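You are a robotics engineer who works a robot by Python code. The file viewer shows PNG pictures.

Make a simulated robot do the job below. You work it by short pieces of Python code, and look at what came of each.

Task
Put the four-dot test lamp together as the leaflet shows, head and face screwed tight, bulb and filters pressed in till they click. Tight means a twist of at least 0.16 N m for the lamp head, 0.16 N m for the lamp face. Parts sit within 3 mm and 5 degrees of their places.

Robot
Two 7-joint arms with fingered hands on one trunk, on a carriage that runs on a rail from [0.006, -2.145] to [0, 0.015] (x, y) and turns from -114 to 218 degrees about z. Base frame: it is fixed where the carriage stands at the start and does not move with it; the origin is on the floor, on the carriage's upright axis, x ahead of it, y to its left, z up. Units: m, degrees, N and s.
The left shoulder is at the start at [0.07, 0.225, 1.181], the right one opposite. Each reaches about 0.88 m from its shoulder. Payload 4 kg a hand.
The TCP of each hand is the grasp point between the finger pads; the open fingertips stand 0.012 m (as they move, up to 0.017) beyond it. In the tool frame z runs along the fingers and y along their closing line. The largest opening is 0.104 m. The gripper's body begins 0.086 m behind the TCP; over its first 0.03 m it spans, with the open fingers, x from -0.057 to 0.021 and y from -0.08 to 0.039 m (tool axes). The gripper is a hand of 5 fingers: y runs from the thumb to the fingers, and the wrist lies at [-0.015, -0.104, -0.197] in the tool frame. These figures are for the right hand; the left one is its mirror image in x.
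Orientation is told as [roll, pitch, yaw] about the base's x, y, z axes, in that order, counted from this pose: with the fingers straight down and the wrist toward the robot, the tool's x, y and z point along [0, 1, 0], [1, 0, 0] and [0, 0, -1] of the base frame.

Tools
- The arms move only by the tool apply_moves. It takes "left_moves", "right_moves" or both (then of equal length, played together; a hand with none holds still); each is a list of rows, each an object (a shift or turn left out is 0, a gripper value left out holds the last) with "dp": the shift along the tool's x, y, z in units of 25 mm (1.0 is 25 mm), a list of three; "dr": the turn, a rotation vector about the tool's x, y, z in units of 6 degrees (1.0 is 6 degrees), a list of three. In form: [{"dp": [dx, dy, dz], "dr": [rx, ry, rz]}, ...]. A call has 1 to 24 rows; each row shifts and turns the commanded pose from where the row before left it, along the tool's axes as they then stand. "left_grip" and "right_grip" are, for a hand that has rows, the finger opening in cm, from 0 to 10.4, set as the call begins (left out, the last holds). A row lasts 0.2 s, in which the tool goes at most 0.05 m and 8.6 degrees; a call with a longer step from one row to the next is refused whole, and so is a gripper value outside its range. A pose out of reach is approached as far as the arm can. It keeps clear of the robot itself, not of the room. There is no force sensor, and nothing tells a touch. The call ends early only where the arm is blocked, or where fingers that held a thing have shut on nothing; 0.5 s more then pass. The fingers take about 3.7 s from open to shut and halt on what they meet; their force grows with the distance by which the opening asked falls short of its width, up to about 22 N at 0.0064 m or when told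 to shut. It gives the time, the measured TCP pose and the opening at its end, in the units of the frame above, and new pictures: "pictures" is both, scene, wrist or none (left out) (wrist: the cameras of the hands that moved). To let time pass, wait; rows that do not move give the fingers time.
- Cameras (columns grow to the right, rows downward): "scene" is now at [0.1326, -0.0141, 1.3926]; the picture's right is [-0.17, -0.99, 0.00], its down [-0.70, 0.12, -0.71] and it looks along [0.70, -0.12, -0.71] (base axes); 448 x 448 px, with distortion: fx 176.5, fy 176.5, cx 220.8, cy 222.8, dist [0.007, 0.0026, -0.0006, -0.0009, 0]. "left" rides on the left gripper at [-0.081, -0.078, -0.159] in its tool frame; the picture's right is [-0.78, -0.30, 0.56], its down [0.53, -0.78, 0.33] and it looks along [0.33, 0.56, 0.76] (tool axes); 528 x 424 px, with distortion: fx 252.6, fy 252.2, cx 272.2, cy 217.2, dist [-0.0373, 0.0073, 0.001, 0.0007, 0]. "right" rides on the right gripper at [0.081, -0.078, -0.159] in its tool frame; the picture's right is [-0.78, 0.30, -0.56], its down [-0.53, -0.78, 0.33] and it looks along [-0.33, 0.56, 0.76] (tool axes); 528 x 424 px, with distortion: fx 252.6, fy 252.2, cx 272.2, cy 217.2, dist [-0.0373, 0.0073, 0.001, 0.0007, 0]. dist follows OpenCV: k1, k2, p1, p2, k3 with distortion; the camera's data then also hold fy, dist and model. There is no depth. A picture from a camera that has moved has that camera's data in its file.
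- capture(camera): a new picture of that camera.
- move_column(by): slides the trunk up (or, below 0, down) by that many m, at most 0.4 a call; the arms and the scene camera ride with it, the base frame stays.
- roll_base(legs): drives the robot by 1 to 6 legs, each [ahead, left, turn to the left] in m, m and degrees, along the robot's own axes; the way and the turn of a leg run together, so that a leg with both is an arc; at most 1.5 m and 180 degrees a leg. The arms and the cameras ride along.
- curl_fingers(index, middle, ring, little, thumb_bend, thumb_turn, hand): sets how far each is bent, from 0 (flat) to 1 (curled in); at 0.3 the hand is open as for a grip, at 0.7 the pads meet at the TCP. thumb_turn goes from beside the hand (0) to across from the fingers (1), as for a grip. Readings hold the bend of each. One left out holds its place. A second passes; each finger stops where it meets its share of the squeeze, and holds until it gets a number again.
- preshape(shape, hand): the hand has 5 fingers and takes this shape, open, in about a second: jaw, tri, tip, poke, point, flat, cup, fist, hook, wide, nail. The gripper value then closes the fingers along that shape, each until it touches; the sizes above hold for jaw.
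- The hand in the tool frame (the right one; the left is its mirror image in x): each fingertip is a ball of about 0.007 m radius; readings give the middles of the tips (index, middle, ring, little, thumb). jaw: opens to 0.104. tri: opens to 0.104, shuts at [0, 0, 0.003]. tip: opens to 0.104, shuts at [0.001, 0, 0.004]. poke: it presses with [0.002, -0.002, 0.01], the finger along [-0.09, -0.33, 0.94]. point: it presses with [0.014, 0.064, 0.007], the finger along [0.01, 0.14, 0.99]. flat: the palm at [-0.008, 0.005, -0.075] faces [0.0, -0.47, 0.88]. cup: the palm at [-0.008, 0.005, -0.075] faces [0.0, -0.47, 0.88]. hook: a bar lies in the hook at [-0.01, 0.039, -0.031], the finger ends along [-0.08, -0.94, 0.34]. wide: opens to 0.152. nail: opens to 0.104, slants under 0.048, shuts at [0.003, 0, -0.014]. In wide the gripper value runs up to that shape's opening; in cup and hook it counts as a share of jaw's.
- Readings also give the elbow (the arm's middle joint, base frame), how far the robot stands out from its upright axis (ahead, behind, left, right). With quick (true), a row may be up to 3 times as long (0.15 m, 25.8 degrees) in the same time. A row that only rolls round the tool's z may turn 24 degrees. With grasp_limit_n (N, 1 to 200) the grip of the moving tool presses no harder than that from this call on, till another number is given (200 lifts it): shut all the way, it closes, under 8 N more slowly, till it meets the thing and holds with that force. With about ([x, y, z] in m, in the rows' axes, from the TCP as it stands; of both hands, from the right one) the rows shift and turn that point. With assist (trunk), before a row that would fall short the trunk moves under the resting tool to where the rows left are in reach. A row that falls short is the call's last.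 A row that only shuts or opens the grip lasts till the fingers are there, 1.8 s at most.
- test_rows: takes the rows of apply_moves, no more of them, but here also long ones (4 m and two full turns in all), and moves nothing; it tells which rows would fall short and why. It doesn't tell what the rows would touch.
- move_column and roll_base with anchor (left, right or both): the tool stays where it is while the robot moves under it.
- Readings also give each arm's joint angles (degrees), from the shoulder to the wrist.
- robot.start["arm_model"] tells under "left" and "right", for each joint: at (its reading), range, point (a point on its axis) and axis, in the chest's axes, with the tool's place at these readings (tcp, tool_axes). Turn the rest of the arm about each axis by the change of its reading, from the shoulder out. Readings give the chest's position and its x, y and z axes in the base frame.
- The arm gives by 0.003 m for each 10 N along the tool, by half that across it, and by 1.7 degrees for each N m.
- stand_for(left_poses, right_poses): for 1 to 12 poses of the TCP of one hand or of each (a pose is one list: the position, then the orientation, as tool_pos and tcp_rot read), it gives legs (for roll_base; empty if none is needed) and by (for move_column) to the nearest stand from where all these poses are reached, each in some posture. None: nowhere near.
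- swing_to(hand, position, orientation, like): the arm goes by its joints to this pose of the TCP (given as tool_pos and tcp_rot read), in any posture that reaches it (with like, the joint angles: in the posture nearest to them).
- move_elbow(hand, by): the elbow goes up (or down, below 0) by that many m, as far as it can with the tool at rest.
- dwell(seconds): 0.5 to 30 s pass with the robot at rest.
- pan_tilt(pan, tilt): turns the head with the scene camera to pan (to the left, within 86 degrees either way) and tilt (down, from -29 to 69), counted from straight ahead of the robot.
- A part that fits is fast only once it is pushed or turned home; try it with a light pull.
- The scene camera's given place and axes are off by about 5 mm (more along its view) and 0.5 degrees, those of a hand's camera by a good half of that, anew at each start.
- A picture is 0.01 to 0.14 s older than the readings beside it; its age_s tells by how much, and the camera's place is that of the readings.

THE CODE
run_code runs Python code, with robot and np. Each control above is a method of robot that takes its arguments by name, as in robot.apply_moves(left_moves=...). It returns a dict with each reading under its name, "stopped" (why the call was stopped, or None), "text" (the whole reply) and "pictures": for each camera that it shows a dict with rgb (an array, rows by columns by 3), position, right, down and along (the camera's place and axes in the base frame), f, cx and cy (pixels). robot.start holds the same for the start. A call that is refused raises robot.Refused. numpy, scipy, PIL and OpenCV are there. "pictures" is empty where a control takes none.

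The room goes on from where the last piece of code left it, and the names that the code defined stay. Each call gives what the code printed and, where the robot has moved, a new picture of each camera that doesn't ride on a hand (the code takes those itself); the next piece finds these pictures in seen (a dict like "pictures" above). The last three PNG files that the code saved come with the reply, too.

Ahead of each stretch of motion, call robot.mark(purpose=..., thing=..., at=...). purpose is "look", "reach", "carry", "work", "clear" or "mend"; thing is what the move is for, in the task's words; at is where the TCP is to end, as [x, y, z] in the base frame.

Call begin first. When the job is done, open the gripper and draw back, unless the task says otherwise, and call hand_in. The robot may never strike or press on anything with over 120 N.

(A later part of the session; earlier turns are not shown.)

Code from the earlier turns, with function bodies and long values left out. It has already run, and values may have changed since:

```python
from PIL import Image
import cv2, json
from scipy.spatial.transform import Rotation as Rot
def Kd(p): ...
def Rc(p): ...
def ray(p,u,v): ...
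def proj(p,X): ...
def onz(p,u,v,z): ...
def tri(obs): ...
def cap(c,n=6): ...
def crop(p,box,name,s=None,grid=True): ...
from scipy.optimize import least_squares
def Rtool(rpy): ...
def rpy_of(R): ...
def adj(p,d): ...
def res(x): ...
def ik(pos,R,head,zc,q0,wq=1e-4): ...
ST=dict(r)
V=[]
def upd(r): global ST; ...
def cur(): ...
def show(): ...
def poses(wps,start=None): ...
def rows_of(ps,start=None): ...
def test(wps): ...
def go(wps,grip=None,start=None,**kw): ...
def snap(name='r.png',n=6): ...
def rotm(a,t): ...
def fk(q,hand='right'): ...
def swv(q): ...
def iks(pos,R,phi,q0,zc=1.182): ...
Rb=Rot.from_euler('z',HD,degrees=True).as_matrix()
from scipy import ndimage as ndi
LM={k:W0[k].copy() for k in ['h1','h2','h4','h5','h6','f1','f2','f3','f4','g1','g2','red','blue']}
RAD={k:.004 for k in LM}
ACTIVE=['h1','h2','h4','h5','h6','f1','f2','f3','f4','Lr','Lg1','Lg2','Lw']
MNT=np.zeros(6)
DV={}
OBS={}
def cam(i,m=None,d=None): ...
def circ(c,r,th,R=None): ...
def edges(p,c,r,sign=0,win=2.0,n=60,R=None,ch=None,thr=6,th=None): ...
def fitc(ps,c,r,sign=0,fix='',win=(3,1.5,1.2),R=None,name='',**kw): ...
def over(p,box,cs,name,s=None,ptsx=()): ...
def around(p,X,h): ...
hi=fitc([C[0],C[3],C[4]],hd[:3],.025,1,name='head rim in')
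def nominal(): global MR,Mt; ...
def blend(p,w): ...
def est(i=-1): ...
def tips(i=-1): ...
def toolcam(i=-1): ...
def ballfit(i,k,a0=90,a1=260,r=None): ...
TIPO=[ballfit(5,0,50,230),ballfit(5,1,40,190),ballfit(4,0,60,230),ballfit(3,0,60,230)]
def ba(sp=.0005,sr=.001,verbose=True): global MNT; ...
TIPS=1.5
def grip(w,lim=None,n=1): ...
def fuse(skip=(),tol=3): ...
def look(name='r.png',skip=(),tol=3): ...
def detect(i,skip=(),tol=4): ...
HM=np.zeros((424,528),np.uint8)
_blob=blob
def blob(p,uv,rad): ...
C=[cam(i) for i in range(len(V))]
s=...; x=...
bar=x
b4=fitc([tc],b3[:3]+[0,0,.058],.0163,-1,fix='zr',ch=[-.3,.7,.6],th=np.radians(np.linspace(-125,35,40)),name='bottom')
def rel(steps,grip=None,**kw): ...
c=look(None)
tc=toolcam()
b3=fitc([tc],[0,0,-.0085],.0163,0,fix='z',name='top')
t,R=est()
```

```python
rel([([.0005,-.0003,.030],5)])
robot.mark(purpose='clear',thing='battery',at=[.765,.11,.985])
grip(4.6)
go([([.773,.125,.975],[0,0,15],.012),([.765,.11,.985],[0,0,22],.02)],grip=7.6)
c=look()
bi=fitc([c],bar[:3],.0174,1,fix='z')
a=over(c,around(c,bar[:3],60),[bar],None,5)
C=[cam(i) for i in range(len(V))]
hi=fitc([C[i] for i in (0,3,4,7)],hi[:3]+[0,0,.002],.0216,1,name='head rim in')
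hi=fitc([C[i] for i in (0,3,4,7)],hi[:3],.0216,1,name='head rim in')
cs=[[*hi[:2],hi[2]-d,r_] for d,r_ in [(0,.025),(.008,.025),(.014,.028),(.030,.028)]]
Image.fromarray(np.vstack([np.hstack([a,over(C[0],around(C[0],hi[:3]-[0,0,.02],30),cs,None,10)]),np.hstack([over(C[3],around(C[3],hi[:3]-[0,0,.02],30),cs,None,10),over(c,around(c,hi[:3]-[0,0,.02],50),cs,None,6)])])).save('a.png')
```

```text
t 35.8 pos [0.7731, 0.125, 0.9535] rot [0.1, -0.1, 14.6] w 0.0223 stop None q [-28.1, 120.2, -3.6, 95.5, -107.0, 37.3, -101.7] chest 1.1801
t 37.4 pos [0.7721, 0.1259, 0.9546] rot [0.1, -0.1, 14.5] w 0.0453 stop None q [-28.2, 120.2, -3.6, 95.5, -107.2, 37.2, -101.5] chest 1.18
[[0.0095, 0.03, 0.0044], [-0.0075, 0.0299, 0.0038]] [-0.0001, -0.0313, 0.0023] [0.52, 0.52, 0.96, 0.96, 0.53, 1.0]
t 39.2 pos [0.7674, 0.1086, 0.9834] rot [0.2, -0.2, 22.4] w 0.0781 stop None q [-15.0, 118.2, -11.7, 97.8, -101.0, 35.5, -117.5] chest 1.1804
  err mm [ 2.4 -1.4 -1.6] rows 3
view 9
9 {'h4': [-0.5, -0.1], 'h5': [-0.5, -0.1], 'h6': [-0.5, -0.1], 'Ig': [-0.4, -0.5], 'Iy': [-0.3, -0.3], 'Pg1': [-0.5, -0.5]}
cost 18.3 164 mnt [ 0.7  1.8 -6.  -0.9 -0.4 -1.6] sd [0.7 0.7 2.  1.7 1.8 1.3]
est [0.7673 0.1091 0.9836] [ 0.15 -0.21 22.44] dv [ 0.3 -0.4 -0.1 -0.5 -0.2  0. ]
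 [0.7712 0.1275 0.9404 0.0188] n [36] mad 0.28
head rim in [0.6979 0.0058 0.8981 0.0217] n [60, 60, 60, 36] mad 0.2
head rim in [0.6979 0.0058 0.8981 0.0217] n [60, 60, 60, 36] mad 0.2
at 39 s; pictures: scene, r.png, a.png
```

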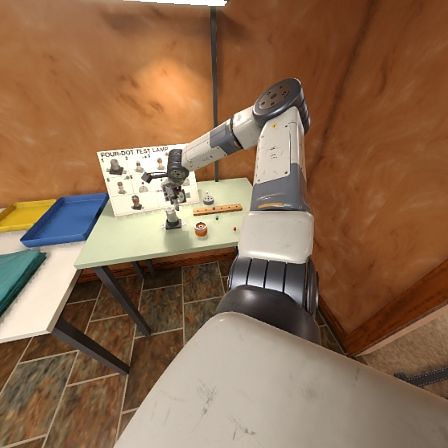

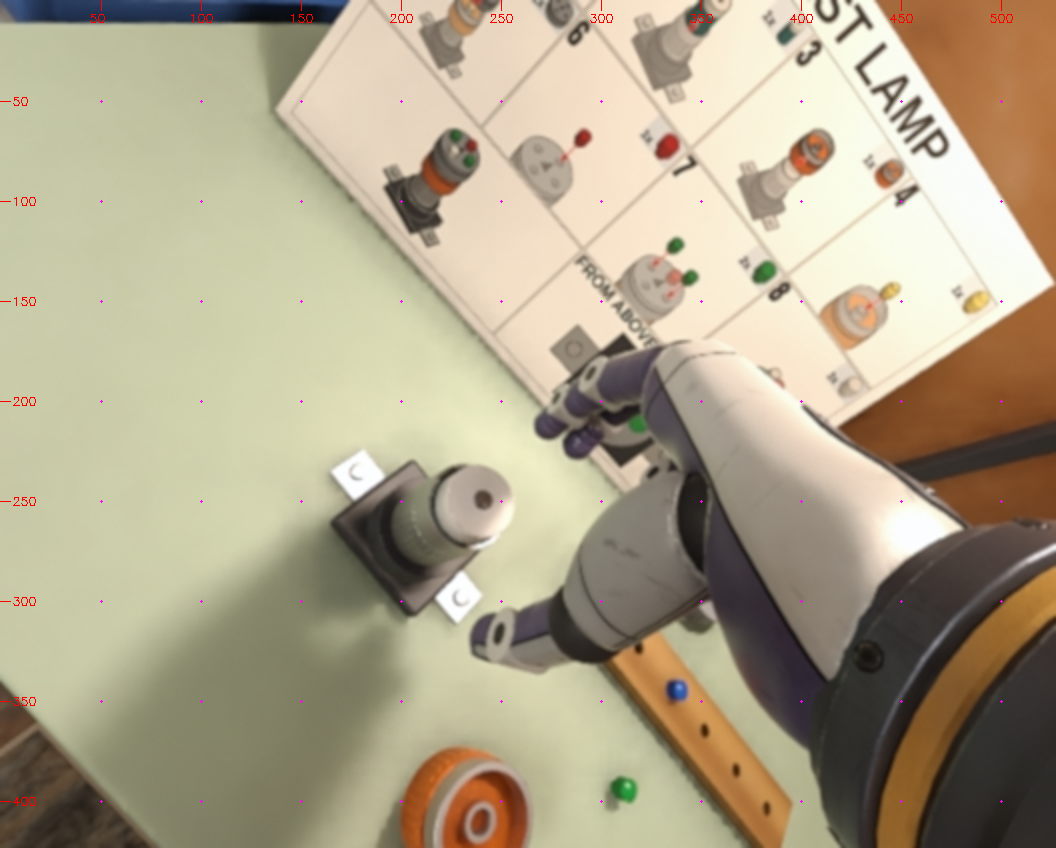

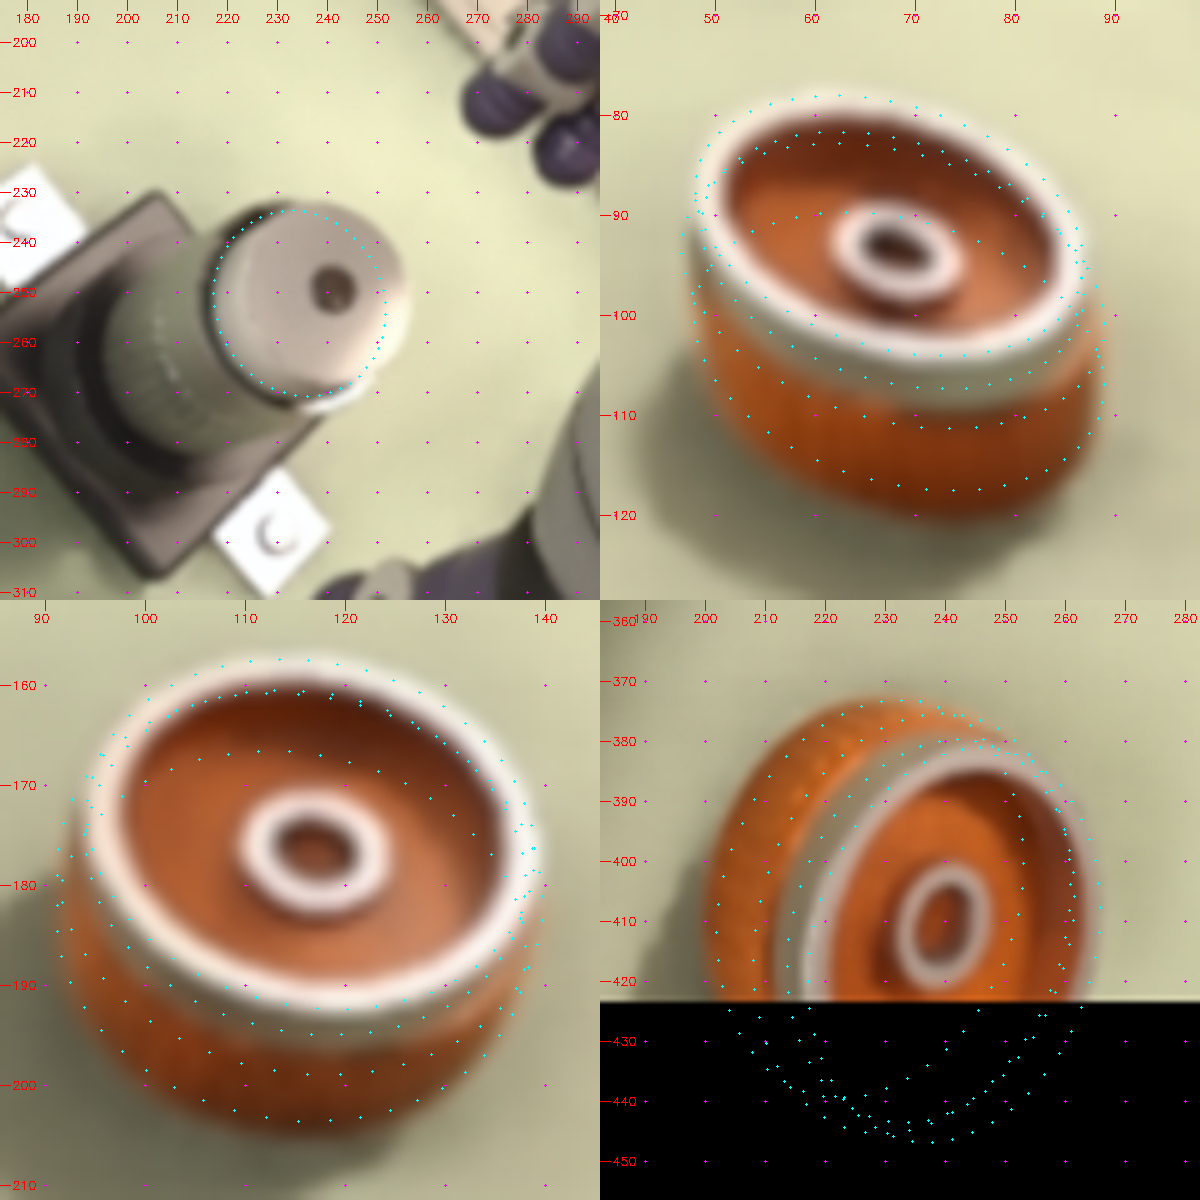

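```python
b5=fitc([c],[*bar[:2],.949],.0163,0,fix='r',name='batt top'); b5=fitc([c],[*bar[:2],.949],.0163,0,fix='xyr',name='batt top')
A=np.array([LM[k] for k in ['Lr','Lg1','Lg2','Lw','Ig','Iy','Pg1']]); o=A.mean(0); n=np.linalg.svd(A-o)[2][2]; n*=-np.sign(n[0]); ex=np.cross([0,0,1],n); ex/=np.linalg.norm(ex); ey=np.cross(ex,n)
print(o,n,ex,ey)
def rect(i,u0,u1,v0,v1,res=.00025):
    uu,vv=np.meshgrid(np.arange(u0,u1,res),np.arange(v0,v1,res)); X=o+uu[...,None]*ex+vv[...,None]*ey; m=proj(C[i],X.reshape(-1,3)).reshape(*uu.shape,2).astype(np.float32)
    return cv2.remap(C[i]['avg'].astype(np.float32),m[...,0],m[...,1],cv2.INTER_LANCZOS4)
w=np.mean([rect(i,-.29,.12,-.2,.13,.0003) for i in (7,8,9)],0); Image.fromarray(np.clip(w,0,255).astype(np.uint8)).save('a.png')
LEAF=(o,n,ex,ey)
```

```text
batt top [0.7629 0.1279 0.9644 0.0163] n [42] mad 0.31
batt top [0.7724 0.1264 0.9502 0.0163] n [43] mad 0.47
[0.9749007  0.10340858 0.9556953 ] [-0.86558031 -0.11038411  0.48845273] [ 0.12650164 -0.9919664   0.        ] [-0.4845287  -0.06179007 -0.87259036]
at 39 s; pictures: a.png
```

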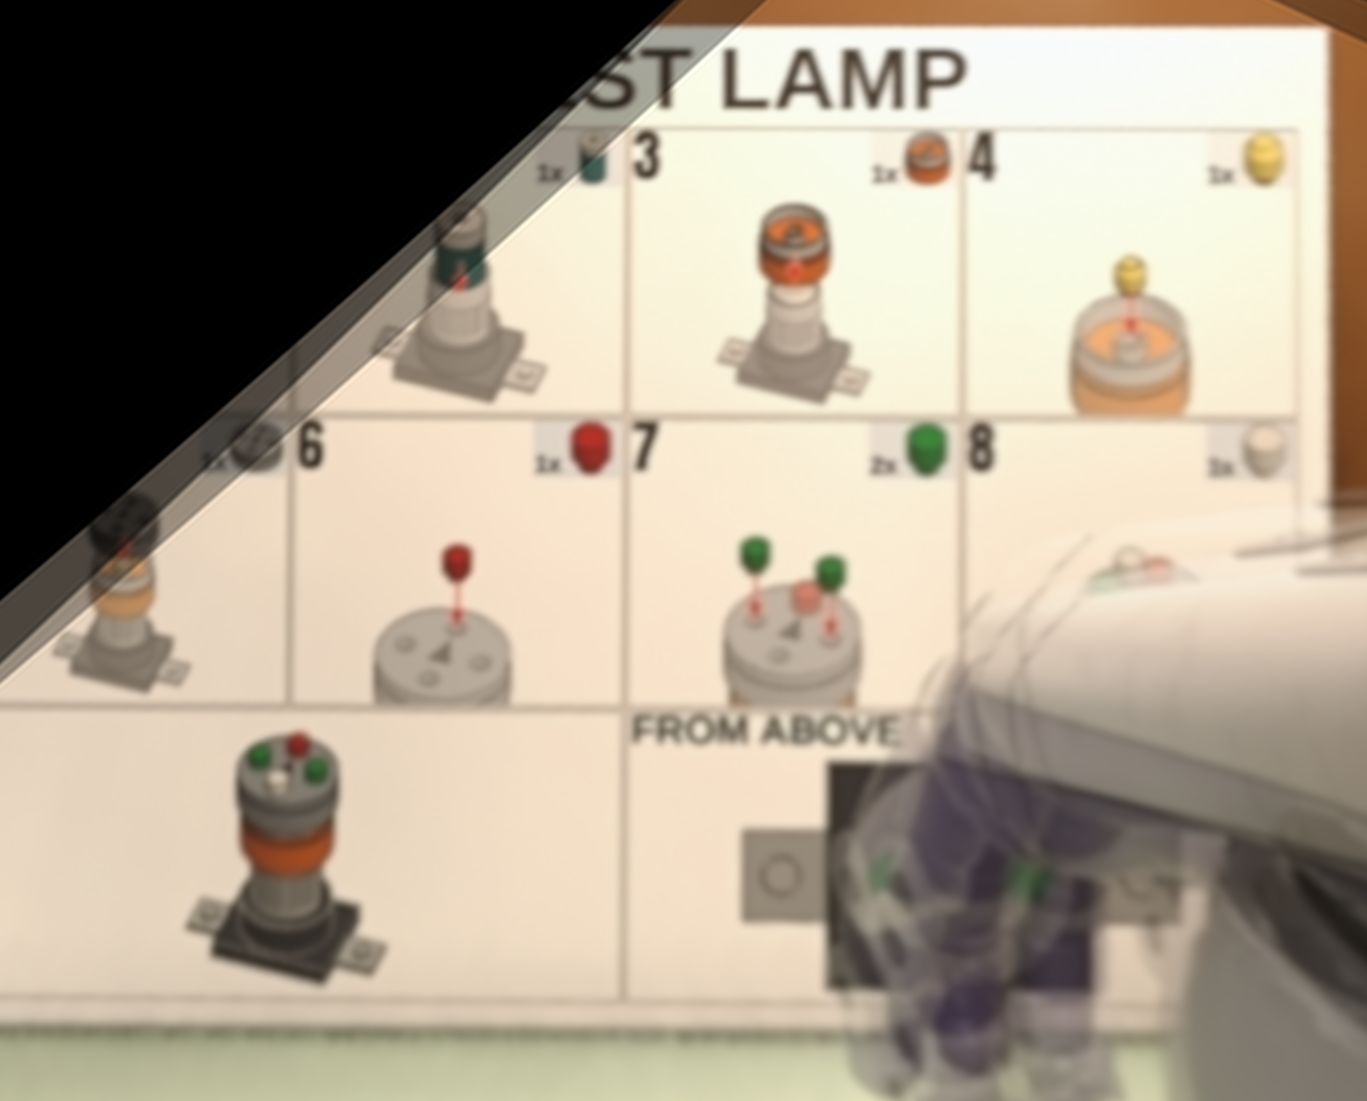

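```python
s=least_squares(lambda z:proj(c,[*bar[:2],z[0]])[0]-[241.3,249.4],[.95]); print('nub',s.x,s.fun)
def tl(wps): print(robot.test_rows(right_moves=rows_of([(np.array(a,float),Rtool(b)) for a,b in wps]))['text'].split('right fingertips')[0])
for y0,y1 in [(100,-80),(120,-80),(130,-100)]:
    ys=list(np.arange(y0,y1-1,-20))
    print(ys); tl([([.698,.006,.96],[0,0,40]),([.698,.006,.879],[0,0,40]),([.698,.006,.98],[0,0,50]),([.772,.126,.99],[0,0,y0])]+[([.772,.126,.958],[0,0,y]) for y in ys]+[([.772,.126,.958],[0,0,y]) for y in (-20,40,80,y0)])
```

```text
nub [0.95196946] [-0.35255481 -0.68023896]
[np.int64(100), np.int64(80), np.int64(60), np.int64(40), np.int64(20), np.int64(0), np.int64(-20), np.int64(-40), np.int64(-60), np.int64(-80)]
right hand would fall short: row 9, 10, 11, 12, 17, 18 (row 9: joint 2, 5 at its end (1 is at the shoulder); short by 0.001 m and 6.0 degrees; another posture of the arm reaches the last pose; with assist the robot looks for a place from which the rows are in reach)

[np.int64(120), np.int64(100), np.int64(80), np.int64(60), np.int64(40), np.int64(20), np.int64(0), np.int64(-20), np.int64(-40), np.int64(-60), np.int64(-80)]
right hand would fall short: row 10, 11, 12, 13, 18, 19 (row 10: joint 2, 5 at its end (1 is at the shoulder); short by 0.001 m and 6.0 degrees; another posture of the arm reaches the last pose; with assist the robot looks for a place from which the rows are in reach)

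[np.int64(130), np.int64(110), np.int64(90), np.int64(70), np.int64(50), np.int64(30), np.int64(10), np.int64(-10), np.int64(-30), np.int64(-50), np.int64(-70), np.int64(-90)]
right hand would fall short: row 11, 12, 13, 14, 15, 16, 17, 18, 19, 20 (row 11: joint 2, 5 at its end (1 is at the shoulder); short by 0.002 m and 16.0 degrees; another posture of the arm reaches the last pose; with assist the robot looks for a place from which the rows are in reach)
at 39 s; pictures: scene
```

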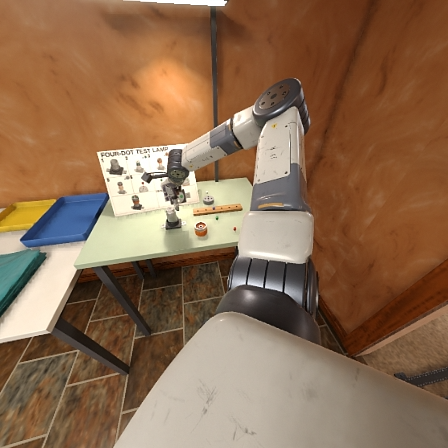

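```python
qa=np.array(ST['right_joint angles']); print(swv(qa))
qb,e,mg=iks([.698,.006,.975],Rtool([0,0,40]),55,np.array([10,120,-40,105,90,-30,30.]))
print(qb.round(1),e,mg)
for t in np.linspace(0,1,9):
    x,R,pp=fk(qa+(qb-qa)*t); X=Rb@x+[0,0,1.181]; print(X.round(3),rpy_of(Rb@R).round(),[(X+Rb@R@np.array(ST['right_fingertips'][k])).round(3) for k in (0,4)])
```

```text
51.358997894442666
[ 28.5 120.7 -55.9 112.3  90.4 -24.7  27. ] 3.9597978746121824e-08 26.311711926508167
[0.767 0.109 0.984] [ 0. -0. 22.] [array([0.805, 0.135, 0.98 ]), array([0.725, 0.092, 0.981])]
[0.727 0.15  0.999] [30. 15.  1.] [array([0.771, 0.161, 0.988]), array([0.682, 0.151, 1.008])]
[0.721 0.179 1.037] [ 53.  41. -16.] [array([0.76 , 0.178, 1.012]), array([0.687, 0.191, 1.066])]
[0.745 0.18  1.076] [ 74.  72. -27.] [array([0.767, 0.177, 1.036]), array([0.732, 0.19 , 1.119])]
[0.779 0.151 1.094] [-103.   75.  127.] [array([0.783, 0.157, 1.049]), array([0.788, 0.144, 1.139])]
[0.802 0.101 1.083] [-82.  43. 117.] [array([0.793, 0.125, 1.045]), array([0.82 , 0.072, 1.114])]
[0.796 0.049 1.048] [-60.  16.  98.] [array([0.79 , 0.089, 1.025]), array([0.805, 0.005, 1.058])]
[0.758 0.015 1.005] [-32.  -1.  71.] [array([0.767, 0.059, 0.997]), array([ 0.745, -0.029,  1.001])]
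[0.698 0.006 0.974] [ 0. -0. 40.] [array([0.726, 0.042, 0.97 ]), array([ 0.663, -0.023,  0.971])]
at 39 s; pictures: none, as the robot has not moved
```

```python
robot.mark(purpose='reach',thing='lamp head',at=[.698,.006,.879])
try:
    r=upd(robot.swing_to(hand='right',position=[.698,.006,.985],orientation=[0,0,40],like=[float(x) for x in qb])); show(); print(r['right_elbow'],swv(r['right_joint angles']))
    c=look()
    C=[cam(i) for i in range(len(V))]
    hi=fitc([C[i] for i in (3,4,7,10)],hi[:3],.0216,1,name='head rim in')
    for y0,y1 in [(100,-80),(120,-100)]:
        ys=list(range(y0,y1-1,-20))
        print(ys); tl([([.698,.006,.879],[0,0,50]),([.698,.006,.98],[0,0,60]),([.772,.126,.99],[0,0,y0])]+[([.772,.126,.958],[0,0,y]) for y in ys]+[([.772,.126,.958],[0,0,y]) for y in (-20,40,80,y0,40,-20,y1)])
except robot.Refused as e: print(e)
```

```text
t 44.7 pos [0.6979, 0.0062, 0.9845] rot [0.1, 0.1, 40.2] w 0.0781 stop None q [29.9, 121.2, -55.5, 112.3, 92.9, -26.3, 24.6] chest 1.1812
[0.4371, -0.2868, 1.3275] 56.18001477053953
view 10
10 {'h5': [-0.6, 0.0], 'h6': [-0.6, 0.0], 'Lr': [-0.6, 0.4], 'Lg1': [-0.3, 0.5], 'Ig': [-1.0, 0.3], 'Iy': [-1.2, 0.2], 'Pg1': [-0.8, 0.3]}
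cost 20.2 178 mnt [ 0.4  1.8 -6.  -0.6  0.7 -2.1] sd [0.7 0.6 1.6 1.6 1.5 1.3]
est [0.6982 0.0059 0.9849] [ 0.1   0.05 40.15] dv [ 0.1 -0.1  0.4  0.4 -1.  -0.6]
head rim in [0.698  0.0059 0.8977 0.0217] n [60, 60, 36, 55] mad 0.18
[100, 80, 60, 40, 20, 0, -20, -40, -60, -80]
every row is in reach

[120, 100, 80, 60, 40, 20, 0, -20, -40, -60, -80, -100]
every row is in reach
at 45 s; pictures: scene, r.png
```

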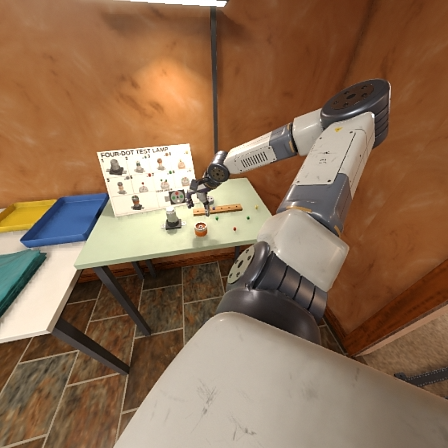

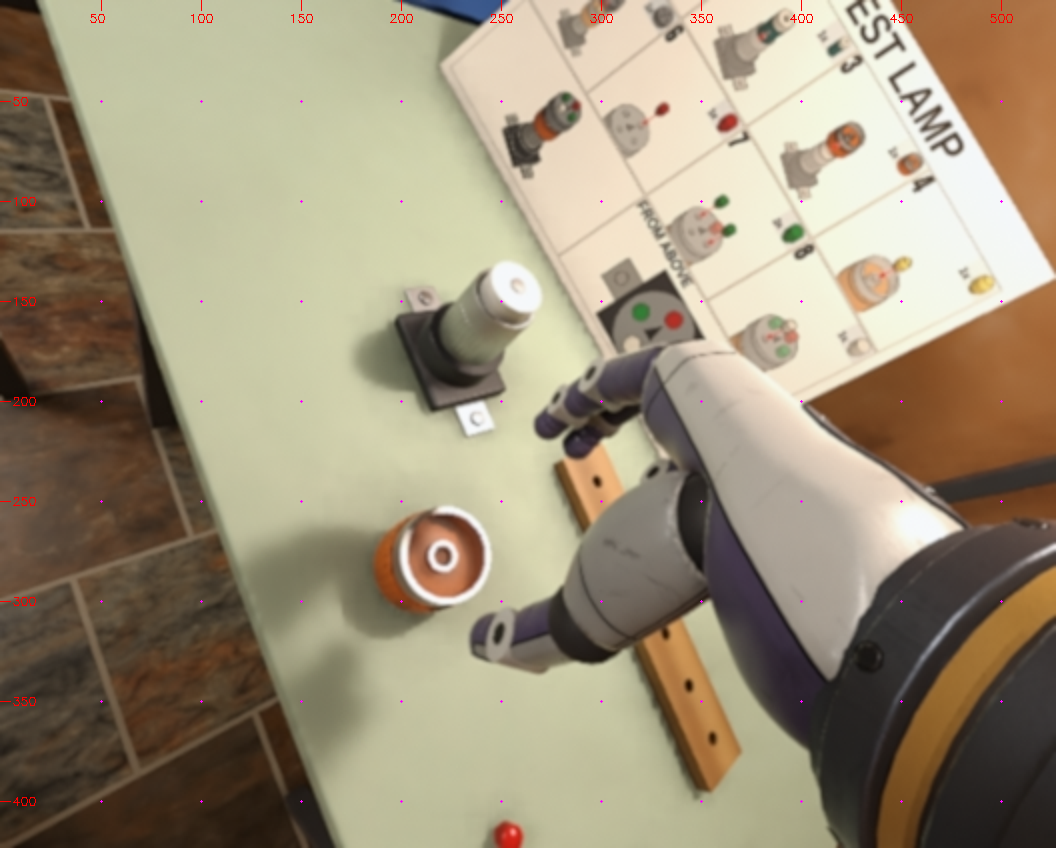

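```python
b5=fitc([C[10]],[*bar[:2],.949],.0163,-1,fix='xyr',name='batt top')
go([([.698,.006,.925],[0,0,48],.02),([.698,.006,.879],[0,0,50],.012)],start=est())
c=look()
t,R=est()
tc=toolcam(); h3=fitc([tc],R.T@(hi[:3]-t),.0217,1,fix='z',name='head in hand'); print(R.T@(hi[:3]-t))
over(tc,around(tc,[0,0,0],75),[h3,[*h3[:2],h3[2]+.014,.028],[*h3[:2],h3[2]+.036,.028]],'a.png',ptsx=ST['right_fingertips']);
```

```text
batt top [0.7724 0.1264 0.9513 0.0163] n [58] mad 0.3
t 46.7 pos [0.6989, 0.0057, 0.8795] rot [-0.1, 0.1, 49.8] w 0.0781 stop None q [28.2, 110.2, -65.9, 106.2, 89.6, -14.6, 13.4] chest 1.1812
  err mm [ 0.9 -0.3  0.5] rows 7
view 11
11 {'Lr': [-0.6, -0.3], 'Lg1': [-0.4, -0.3], 'Lg2': [-0.4, -0.3], 'Lw': [0.2, -0.3], 'Ig': [-0.8, -0.4], 'Pg1': [-0.8, -0.3]}
cost 21.2 190 mnt [ 0.3  2.  -6.5 -0.3  1.3 -2.2] sd [0.7 0.6 1.4 1.5 1.4 1.2]
est [0.699  0.0055 0.8799] [-0.1   0.05 49.74] dv [ 0.1 -0.3  0.2  0.3 -0.3 -0.6]
head in hand [ 0.0006 -0.0018 -0.0179  0.0235] n [34] mad 0.22
[ 0.00094996 -0.00042426 -0.01786092]
at 47 s; pictures: scene, r.png, a.png
```

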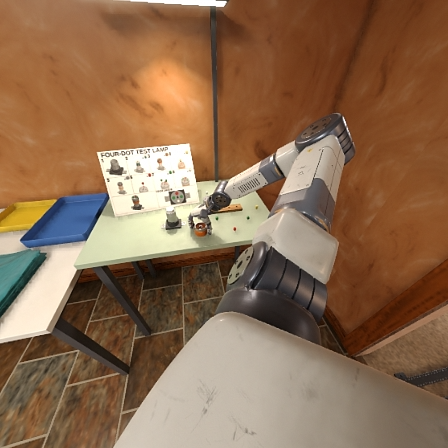

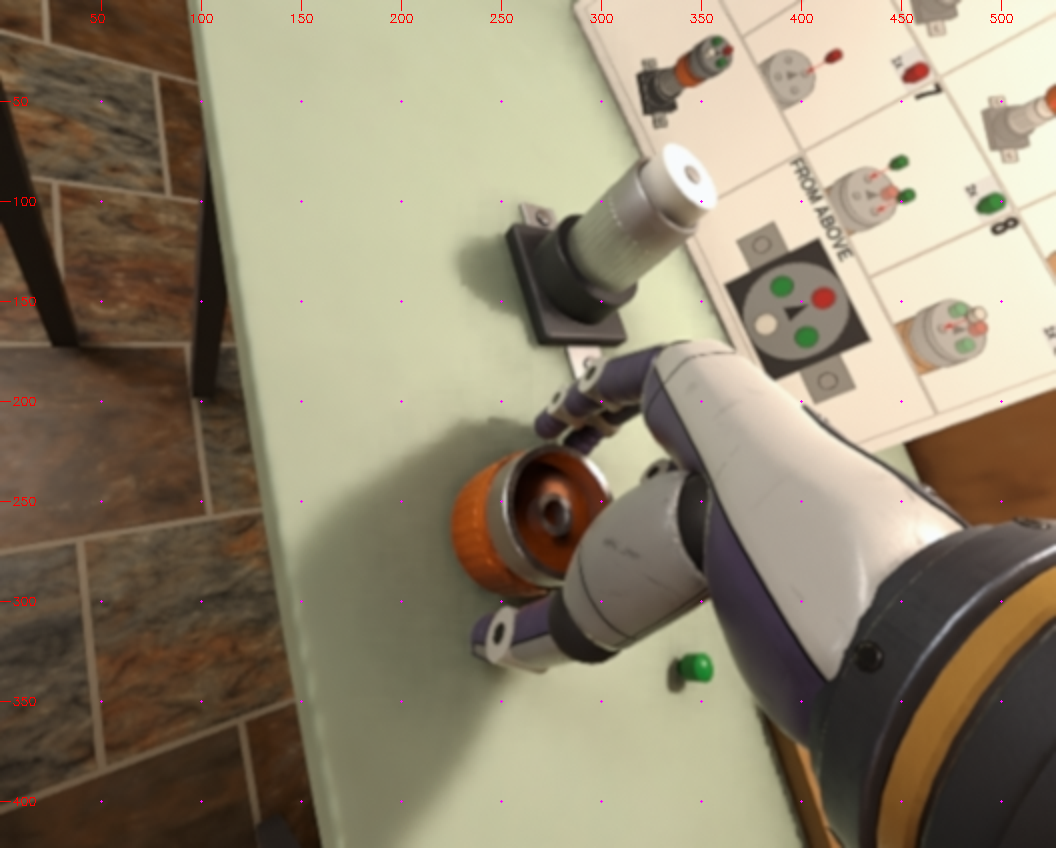

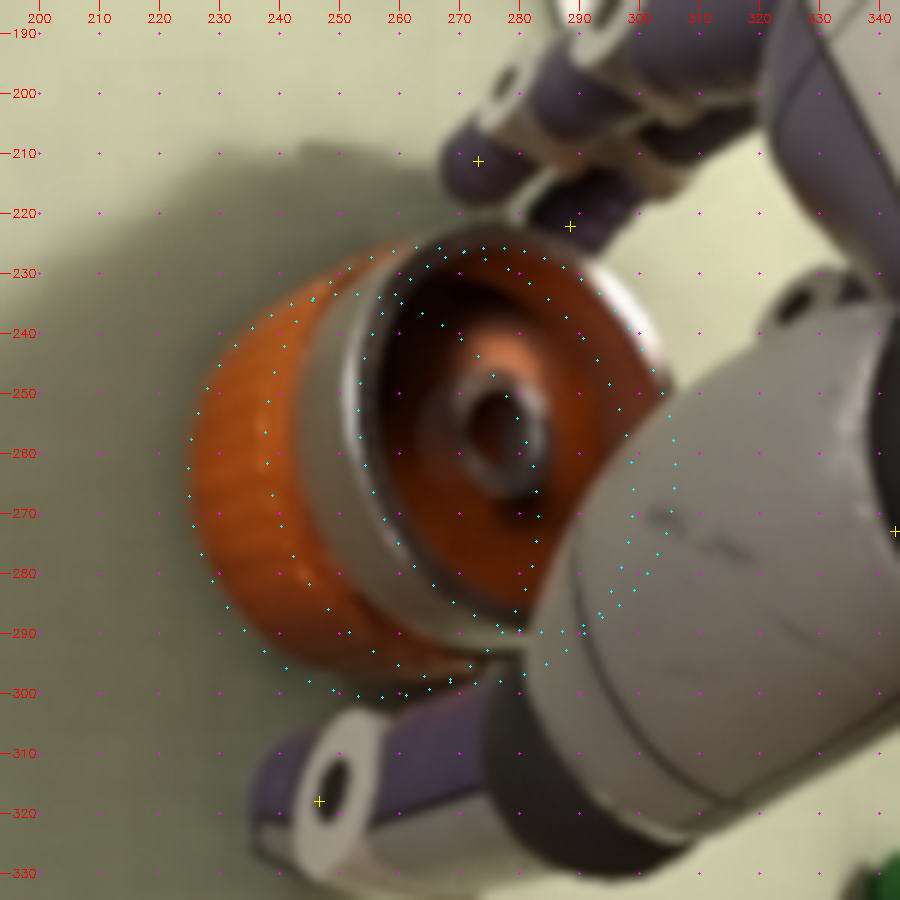

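```python
grip(0,16)
c=look(None)
C=[cam(i) for i in range(len(V))]
hi=fitc([C[i] for i in (3,4,7,10)],hi[:3],.0216,1,name='head rim in')
so=fitc([C[i] for i in (3,4,7,10)],hi[:3]-[0,0,.0055],.008,-1,name='sock')
b5=fitc([C[10],C[11]],[*bar[:2],.951],.0163,-1,name='batt top')
ORG=[1,-.7,-.3]
def headbot(i,z,r=.0275,fix='z'):
    return fitc([toolcam(i)],[0,0,z],r,-1,fix=fix,ch=ORG,th=np.radians(np.linspace(-115,30,50)),thr=3,name='orange bottom')
for i in (11,12):
    t,R=est(i); x=R.T@(hi[:3]-t); print(x); hb=headbot(i,x[2]+.036)
a=over(toolcam(11),(200,190,340,330),[],None,5); b=over(toolcam(12),(200,190,340,330),[hb,[*x,.025]],None,5,ptsx=ST['right_fingertips']); Image.fromarray(np.hstack([a,b])).save('a.png')
```

```text
t 49.2 pos [0.699, 0.0058, 0.8797] rot [-0.1, 0.1, 49.8] w 0.0436 stop None q [28.2, 110.2, -65.9, 106.2, 89.5, -14.6, 13.5] chest 1.1812
[[0.0092, 0.0284, 0.0045], [-0.0089, 0.0266, 0.004]] [-0.0003, -0.034, 0.0034] [0.54, 0.55, 0.99, 1.0, 0.52, 1.0]
view 12
12 {'Lr': [-0.5, -0.2], 'Lg1': [-0.4, -0.2], 'Lg2': [-0.5, -0.2], 'Lw': [-0.5, -0.1], 'Ig': [-0.7, -0.2], 'Pg1': [-0.6, -0.2]}
cost 21.6 202 mnt [ 0.3  2.1 -7.4  0.   1.7 -2.5] sd [0.7 0.6 1.3 1.5 1.4 1.2]
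est [0.6991 0.0058 0.8801] [-1.000e-01  4.000e-02  4.976e+01] dv [ 0.1 -0.1  0.2  0.3 -0.3 -0.4]
head rim in [0.6971 0.0059 0.8986 0.0217] n [60, 60, 36, 55] mad 0.19
sock [0.6972 0.0059 0.8928 0.0084] n [60, 60, 52, 60] mad 0.11
batt top [0.7701 0.1259 0.9534 0.0165] n [59, 60] mad 0.1
[ 0.00149874 -0.0010675  -0.01882137]
orange bottom [ 0.0026 -0.002   0.0172  0.0265] n [50] mad 0.09
[ 0.00148704 -0.00123546 -0.01856368]
orange bottom [ 0.003  -0.0036  0.0174  0.0264] n [41] mad 0.06
at 49 s; pictures: scene, a.png
```

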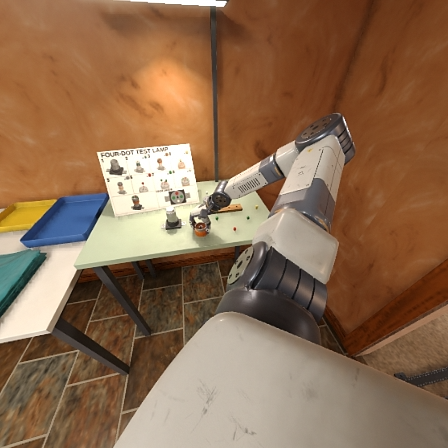

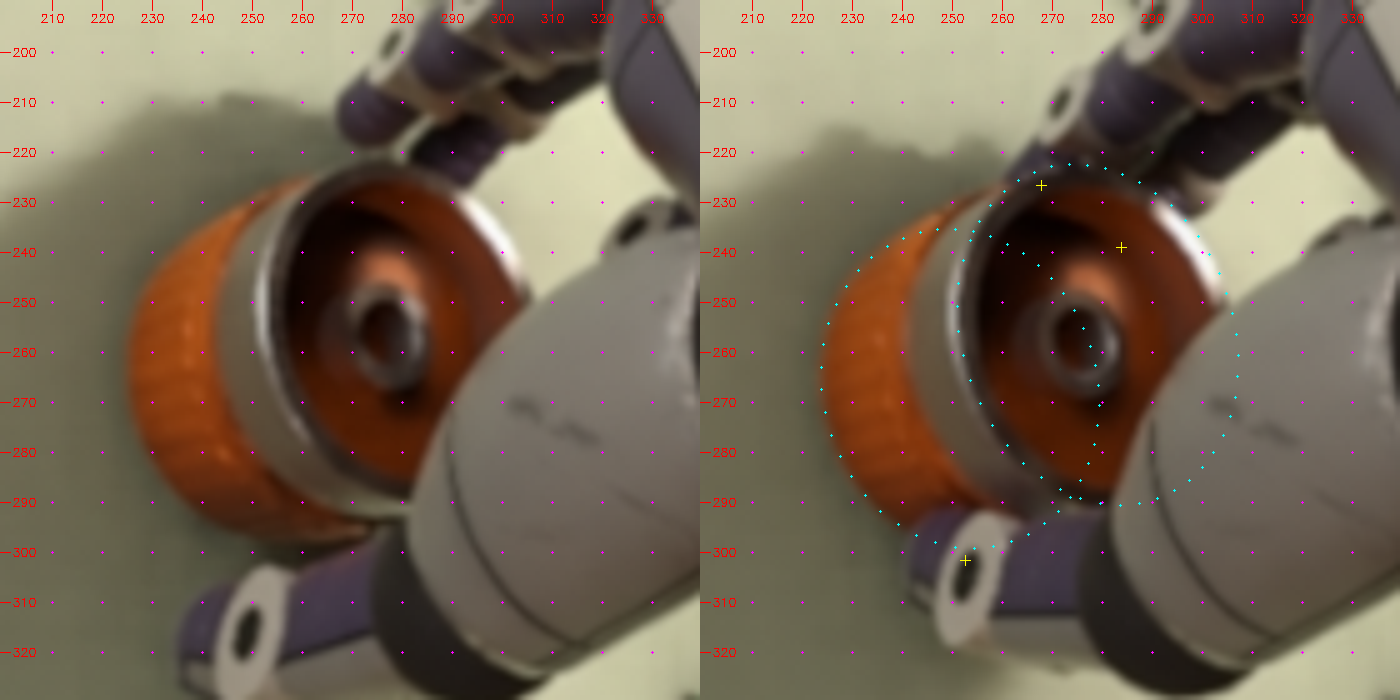

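```python
import inspect
for k,a,b,rd in [('Ir',(333,73),(457.5,36),.009),('Pr',(291,68.5),(416.5,27.7),.006)]:
    LM[k],e=tri([(cam(9),*a),(cam(11),*b)]); RAD[k]=rd; ACTIVE.append(k); print(k,LM[k],e)
for i in range(7,13):
    for k in ('Ir','Pr'):
        cc=cam(i); uv=proj(cc,LM[k])[0]; b=blob(cc,uv,RAD[k]*252/((LM[k]-cc['position'])@cc['along']))
        if b is not None and np.linalg.norm(b-uv)<1: OBS[i][k]=b
PRI=np.array([.002,.002,.006,.004,.004,.004])
def ba(sp=.0005,sr=.001,verbose=True):
    global MNT
    vs=sorted(i for i in OBS if OBS[i]); kk=sorted({k for i in vs for k in OBS[i]}); ng=6+3*len(kk)
    vi=np.array([j for j,i in enumerate(vs) for k in OBS[i]]); ki=np.array([kk.index(k) for i in vs for k in OBS[i]]); uv=np.array([OBS[i][k] for i in vs for k in OBS[i]])
    P_=np.array([V[i]['position'] for i in vs]); R_=np.array([Rc(V[i]) for i in vs]); K,dd=Kd(V[0]); TX=np.array([t[0] for t in TIPO]); TU=np.array([t[1] for t in TIPO])
    pj=lambda Y:cv2.projectPoints(Y.reshape(-1,1,3),np.zeros(3),np.zeros(3),K,dd)[0].reshape(-1,2)
    def f(x):
        m=x[:6]; X=x[6:ng].reshape(-1,3); D=x[ng:].reshape(-1,6); Rm=Rot.from_rotvec(m[3:]).as_matrix()
        Pc=P_+R_@m[:3]+D[:,:3]; Rr_=Rot.from_rotvec(D[:,3:]).as_matrix()@R_@Rm
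        Y=np.einsum('ni,nij->nj',X[ki]-Pc[vi],Rr_[vi])
        return np.concatenate([m/PRI,((pj((TX-Mt-MR@m[:3])@MR@Rm)-TU)/TIPS).ravel(),((pj(Y)-uv)/.15).ravel(),(D/np.array([sp]*3+[sr]*3)).ravel()])
    x0=np.r_[MNT,np.ravel([LM[k] for k in kk]),np.ravel([DV.get(i,np.zeros(6)) for i in vs])]
    own=np.r_[[-1]*(6+2*len(TIPO)),np.repeat(vi,2),np.repeat(np.arange(len(vs)),6)]
    def jac(x):
        f0=f(x); J=np.zeros((len(f0),len(x))); rr=np.where(own>=0)[0]
        for a in range(ng):
            y=x.copy(); y[a]+=1e-6; J[:,a]=(f(y)-f0)/1e-6
        for a in range(6):
            y=x.copy(); y[ng+a::6]+=1e-6; J[rr,ng+6*own[rr]+a]=((f(y)-f0)/1e-6)[rr]
        return J
    s=least_squares(f,x0,jac,x_scale=.001,loss='soft_l1',f_scale=2,max_nfev=25); x=s.x; MNT=x[:6]
    LM.update(zip(kk,x[6:ng].reshape(-1,3))); DV.update(zip(vs,x[ng:].reshape(-1,6)))
    sd=np.sqrt(np.diag(np.linalg.inv(s.jac.T@s.jac)))
    print('cost',round(s.cost,1),len(s.fun)-len(x),'mnt',(MNT*1000).round(1),'sd',(sd[:6]*1000).round(1))
    if verbose:
        for i in vs: print(i,(DV[i]*1000).round(1))
        for k in kk: print(k,LM[k].round(4))
ba(verbose=False)
robot.mark(purpose='carry',thing='lamp head',at=[.771,.13,.988])
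go([([.70,.008,.92],[0,0,56],.02),([.715,.035,.975],[0,0,75]),([.755,.10,.995],[0,0,100]),([.771,.13,.988],[0,0,115],.018)],start=est())
c=look()
```

```text
Ir [0.9921661  0.22016561 1.01409977] [0.0001, 0.0001]
Pr [0.9707883  0.2580438  0.98374967] [0.0001, 0.0001]
cost 21.0 220 mnt [ 0.4  2.1 -7.9  0.   1.8 -2.5] sd [0.7 0.6 1.3 1.5 1.3 1.2]
t 52.2 pos [0.7699, 0.1307, 0.987] rot [-0.1, -0.1, 115.0] w 0.0433 stop None q [65.4, 69.5, -48.2, 53.0, 108.2, -91.0, -75.7] chest 1.1812
  err mm [-1.1  0.7 -1. ] rows 12
view 13
13 {'Lg1': [0.8, -0.7]}
cost 21.5 222 mnt [ 0.2  2.1 -8.3  0.3  1.8 -2.5] sd [0.6 0.6 1.  1.4 1.3 1.2]
est [0.7694 0.131  0.988 ] [-1.1000e-01 -1.1000e-01  1.1501e+02] dv [-0.  -0.2 -0.1 -0.2  0.2 -0.1]
at 52 s; pictures: scene, r.png
```

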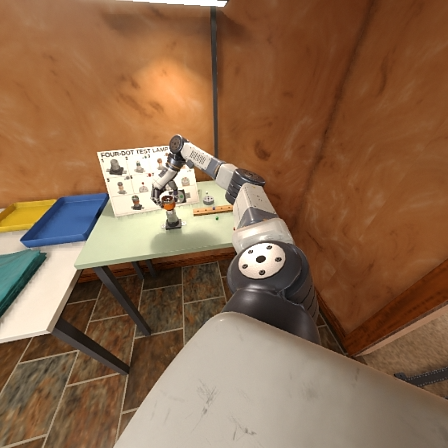

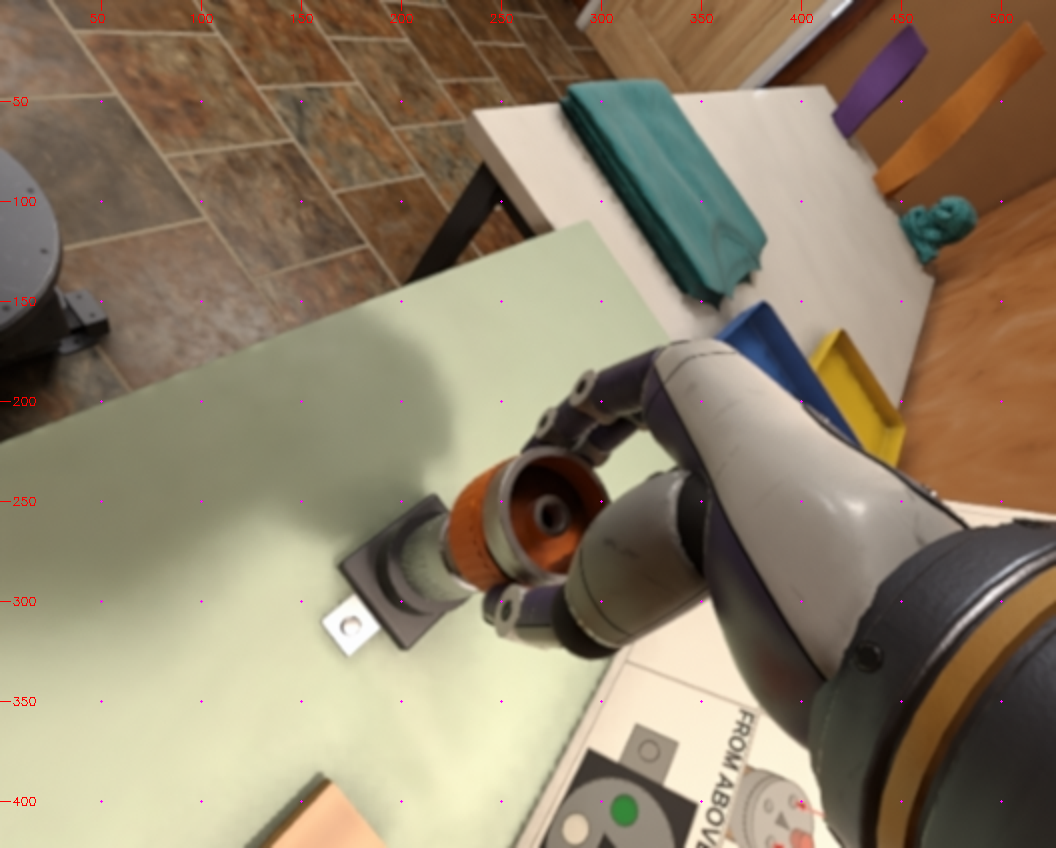

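```python
def _blob(p,uv,rad):
    img=np.pad(p['avg'],((40,40),(40,40),(0,0)),mode='edge'); u,v=uv[0]+40,uv[1]+40
    if min(uv[0],uv[1],527-uv[0],423-uv[1])<rad+1: return None
    for it in range(4):
        R=int(rad*1.7+3); x0,y0=int(round(u))-R,int(round(v))-R
        if x0<0 or y0<0 or x0+2*R+1>img.shape[1] or y0+2*R+1>img.shape[0]: return None
        w=img[y0:y0+2*R+1,x0:x0+2*R+1]; yy,xx=np.mgrid[y0:y0+2*R+1,x0:x0+2*R+1]; d=np.hypot(xx-u,yy-v)
        bg=np.median(w[(d>rad*1.3+1)&(d<R)],0); df=np.linalg.norm(w-bg,axis=2)
        cm=(d<rad*.8+1); fg=w[cm][np.argsort(-df[cm])[:max(3,cm.sum()//3)]].mean(0)
        a=((w-bg)@(fg-bg))/np.sum((fg-bg)**2); lab,n=ndi.label(a>.3)
        ids=lab[cm]; ids=ids[ids>0]
        if not len(ids): return None
        m=(lab==np.bincount(ids).argmax())&(d<R); ww=np.clip(a-.3,0,.45)*m
        u,v=(ww*xx).sum()/ww.sum(),(ww*yy).sum()/ww.sum()
    if np.linalg.norm(fg-bg)<40: return None
    return np.array([u-40,v-40])
detect(13,tol=3); ba(verbose=True)
def fitm(spec,x,fix='',wins=(2.5,1.5,1.2),name=''):
    x=np.array(x,float); fr=[i for i,k in enumerate('xyzr') if k not in fix]
    for w in wins:
        E=[(p,edges(p,x[:3],x[3],sg,w,th=np.radians(np.linspace(a0,a1,50)))) for p,sg,a0,a1 in spec]
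        def f(y):
            z=x.copy(); z[fr]=y; return np.concatenate([np.sum((proj(p,circ(z[:3],z[3],e[:,0]))-e[:,1:3])*e[:,3:],1) for p,e in E if len(e)])
        s=least_squares(f,x[fr],x_scale=.001,loss='cauchy',f_scale=.3); x[fr]=s.x
    print(name,x.round(4),[len(e) for p,e in E],np.median(abs(s.fun)).round(2)); return x
C=[cam(i) for i in range(len(V))]
bar=fitm([(C[1],1,0,355),(C[2],1,0,355),(C[3],1,0,355),(C[7],1,70,230)],bar+[-.0015,0,.002,0],name='barrel')
b5=fitc([C[10],C[11]],[*bar[:2],.954],.0163,-1,name='batt top')
hi=fitc([C[i] for i in (3,4,7,10)],hi[:3],.0216,1,name='head rim in')
t,R=est(11); x=R.T@(hi[:3]-t); print('head in tool before closing',x); h11=headbot(11,x[2]+.036); h13=headbot(13,x[2]+.036,h11[3],'zr')
t,R=est(); print('barrel in tool',R.T@(bar[:3]-t),R.T@(b5[:3]-t))
over(C[13],(150,200,330,340),[[*bar[:3],.0195],[*bar[:2],.883,.0195],[*bar[:2],.883,.026]],'a.png',7);
```

```text
13 {'Lg1': [0.0, -0.0], 'Lw': [0.0, -0.1]}
cost 21.6 224 mnt [ 0.2  2.  -8.3  0.3  1.8 -2.5] sd [0.6 0.6 1.  1.4 1.3 1.2]
0 [ 0.  -0.3 -0.  -0.3  0.2 -0.6]
1 [ 0.4 -0.2 -0.3 -0.6  0.1 -0.1]
2 [-0.6  0.1 -0.7 -0.3  1.4 -0. ]
3 [-0.5  0.1  0.4  0.5 -0.1  0.6]
4 [ 0.2  0.2  0.3  0.2 -0.7  0.1]
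5 [-0.  -0.4  0.3 -0.2 -0.5 -0.1]
6 [-0.2  0.1 -0.2  0.   0.4  0. ]
7 [-0.4  0.7 -0.2  0.7  0.6  0.5]
8 [ 0.3 -0.2 -0.   0.   0.1  0. ]
9 [ 0.3 -0.2 -0.3 -0.8  0.1  0.3]
10 [ 0.2  0.2  0.3  0.3 -1.   0. ]
11 [ 0.1  0.   0.2  0.4 -0.3 -0.2]
12 [ 0.2  0.   0.2  0.5 -0.3 -0.2]
13 [-0.1 -0.2 -0.1 -0.3  0.1 -0.1]
Ig [1.0036 0.1203 1.0151]
Ir [0.9915 0.2204 1.015 ]
Iy [1.0589 0.0253 1.0908]
Lg1 [0.9388 0.1221 0.9042]
Lg2 [0.9437 0.0826 0.904 ]
Lr [0.951  0.1034 0.9215]
Lw [0.9313 0.101  0.8869]
Pg1 [0.9815 0.1693 0.9869]
Pr [0.9694 0.258  0.9845]
f1 [ 0.931  -0.04    0.8831]
f2 [ 0.9469 -0.0592  0.8831]
f3 [ 0.9277 -0.0749  0.883 ]
f4 [ 0.9117 -0.0558  0.8832]
h1 [0.8404 0.0074 0.8734]
h2 [ 0.8407 -0.0326  0.8731]
h4 [ 0.8406 -0.1128  0.8734]
h5 [ 0.8406 -0.1527  0.8736]
h6 [ 0.8408 -0.1927  0.8736]
barrel [0.7702 0.1273 0.9419 0.0174] [50, 50, 50, 19] 0.1
batt top [0.7696 0.1262 0.9542 0.0165] n [59, 60] mad 0.11
head rim in [0.6966 0.0062 0.8995 0.0217] n [60, 60, 36, 55] mad 0.11
head in tool before closing [ 0.00198721 -0.00129377 -0.01970774]
orange bottom [ 0.0031 -0.0024  0.0163  0.0265] n [50] mad 0.09
orange bottom [0.0006 0.002  0.0163 0.0265] n [13] mad 0.56
barrel in tool [ 0.00091554 -0.00376714  0.0461576 ] [ 0.00188498 -0.00445813  0.03379828]
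at 52 s; pictures: a.png
```

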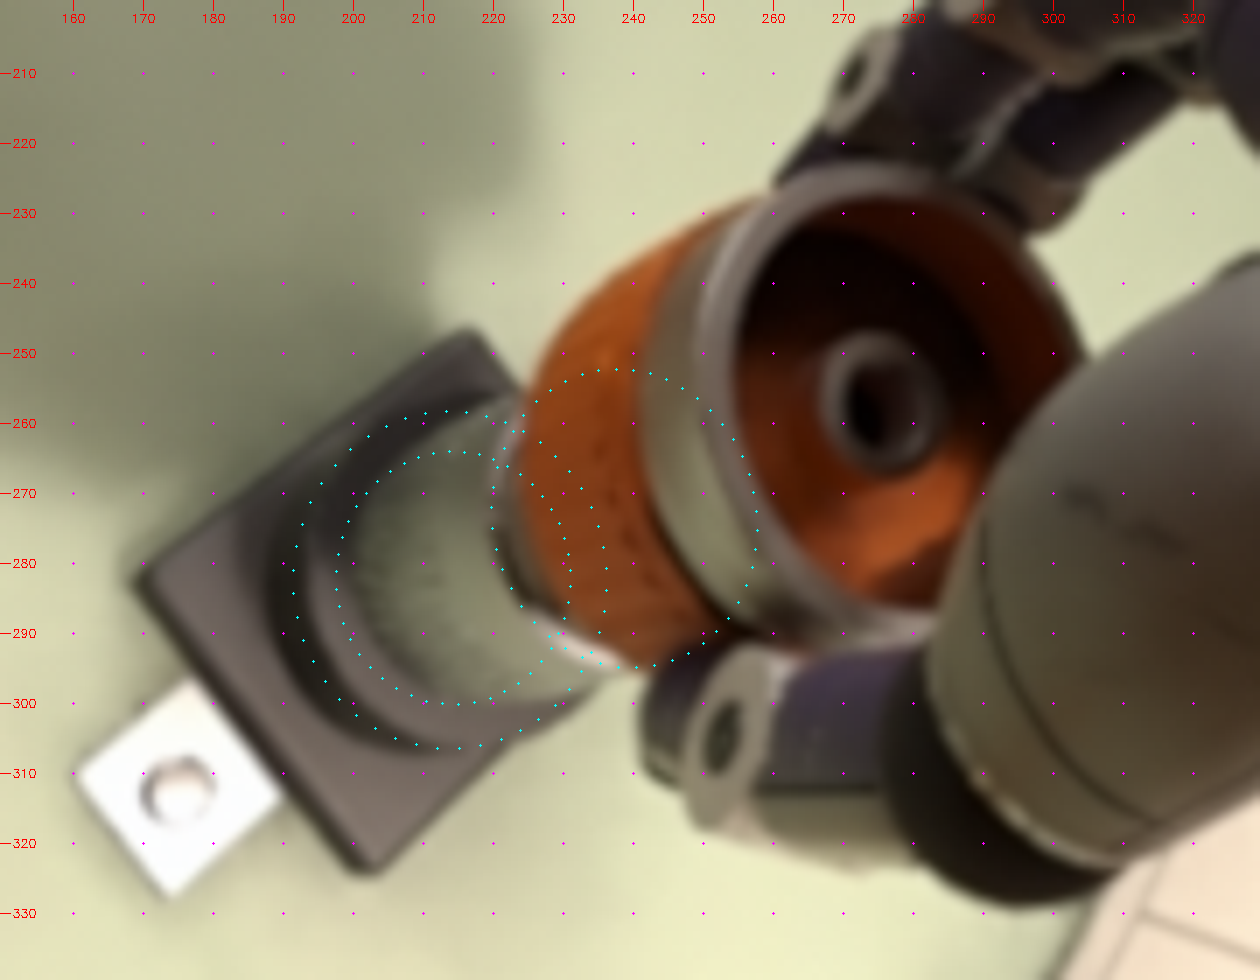

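```python
tc=toolcam()
h3=fitm([(tc,1,-40,170)],[.002,-.003,x[2],.0217],'zr',name='rim in'); fitm([(tc,1,-40,170)],h3,'r',name='rim in')
s3=fitm([(tc,1,0,355)],[.002,-.003,x[2]+.0055,.0049],'z',name='sock in')
h13=fitc([tc],h11[:3]+[.0004,-.0016,0],h11[3],-1,fix='zr',ch=ORG,th=np.radians(np.linspace(-100,30,50)),thr=3,name='orange bottom')
for i in (10,11): fitm([(C[i],1,0,355)],[*hi[:2],hi[2]-.0055,.0049],'z',name='sock in table')
print(fitm([(C[13],1,-140,-30)],bar,'zr',wins=(1.2,1)))
ims=[over(C[i],around(C[i],bar[:3]-[0,0,.02],50),[[*bar[:3],.0195],[*bar[:2],.886,.0195],[*bar[:2],.886,.025],b5],None,6) for i in (9,10,11,13)]
Image.fromarray(np.vstack([np.hstack(ims[:2]),np.hstack(ims[2:])])).save('a.png')
```

```text
rim in [ 0.0025 -0.0026 -0.0197  0.0217] [39] 0.14
rim in [ 0.004  -0.005  -0.0233  0.0217] [34] 0.03
sock in [ 0.0031 -0.003  -0.0142  0.0046] [44] 0.1
orange bottom [ 0.0032 -0.0046  0.0163  0.0265] n [45] mad 0.16
sock in table [0.6965 0.0063 0.894  0.0049] [50] 0.1
sock in table [0.6965 0.0064 0.894  0.0047] [45] 0.18
 [0.7695 0.1266 0.9419 0.0174] [25] 0.15
[0.76950278 0.12662693 0.94188019 0.01740572]
at 52 s; pictures: a.png
```

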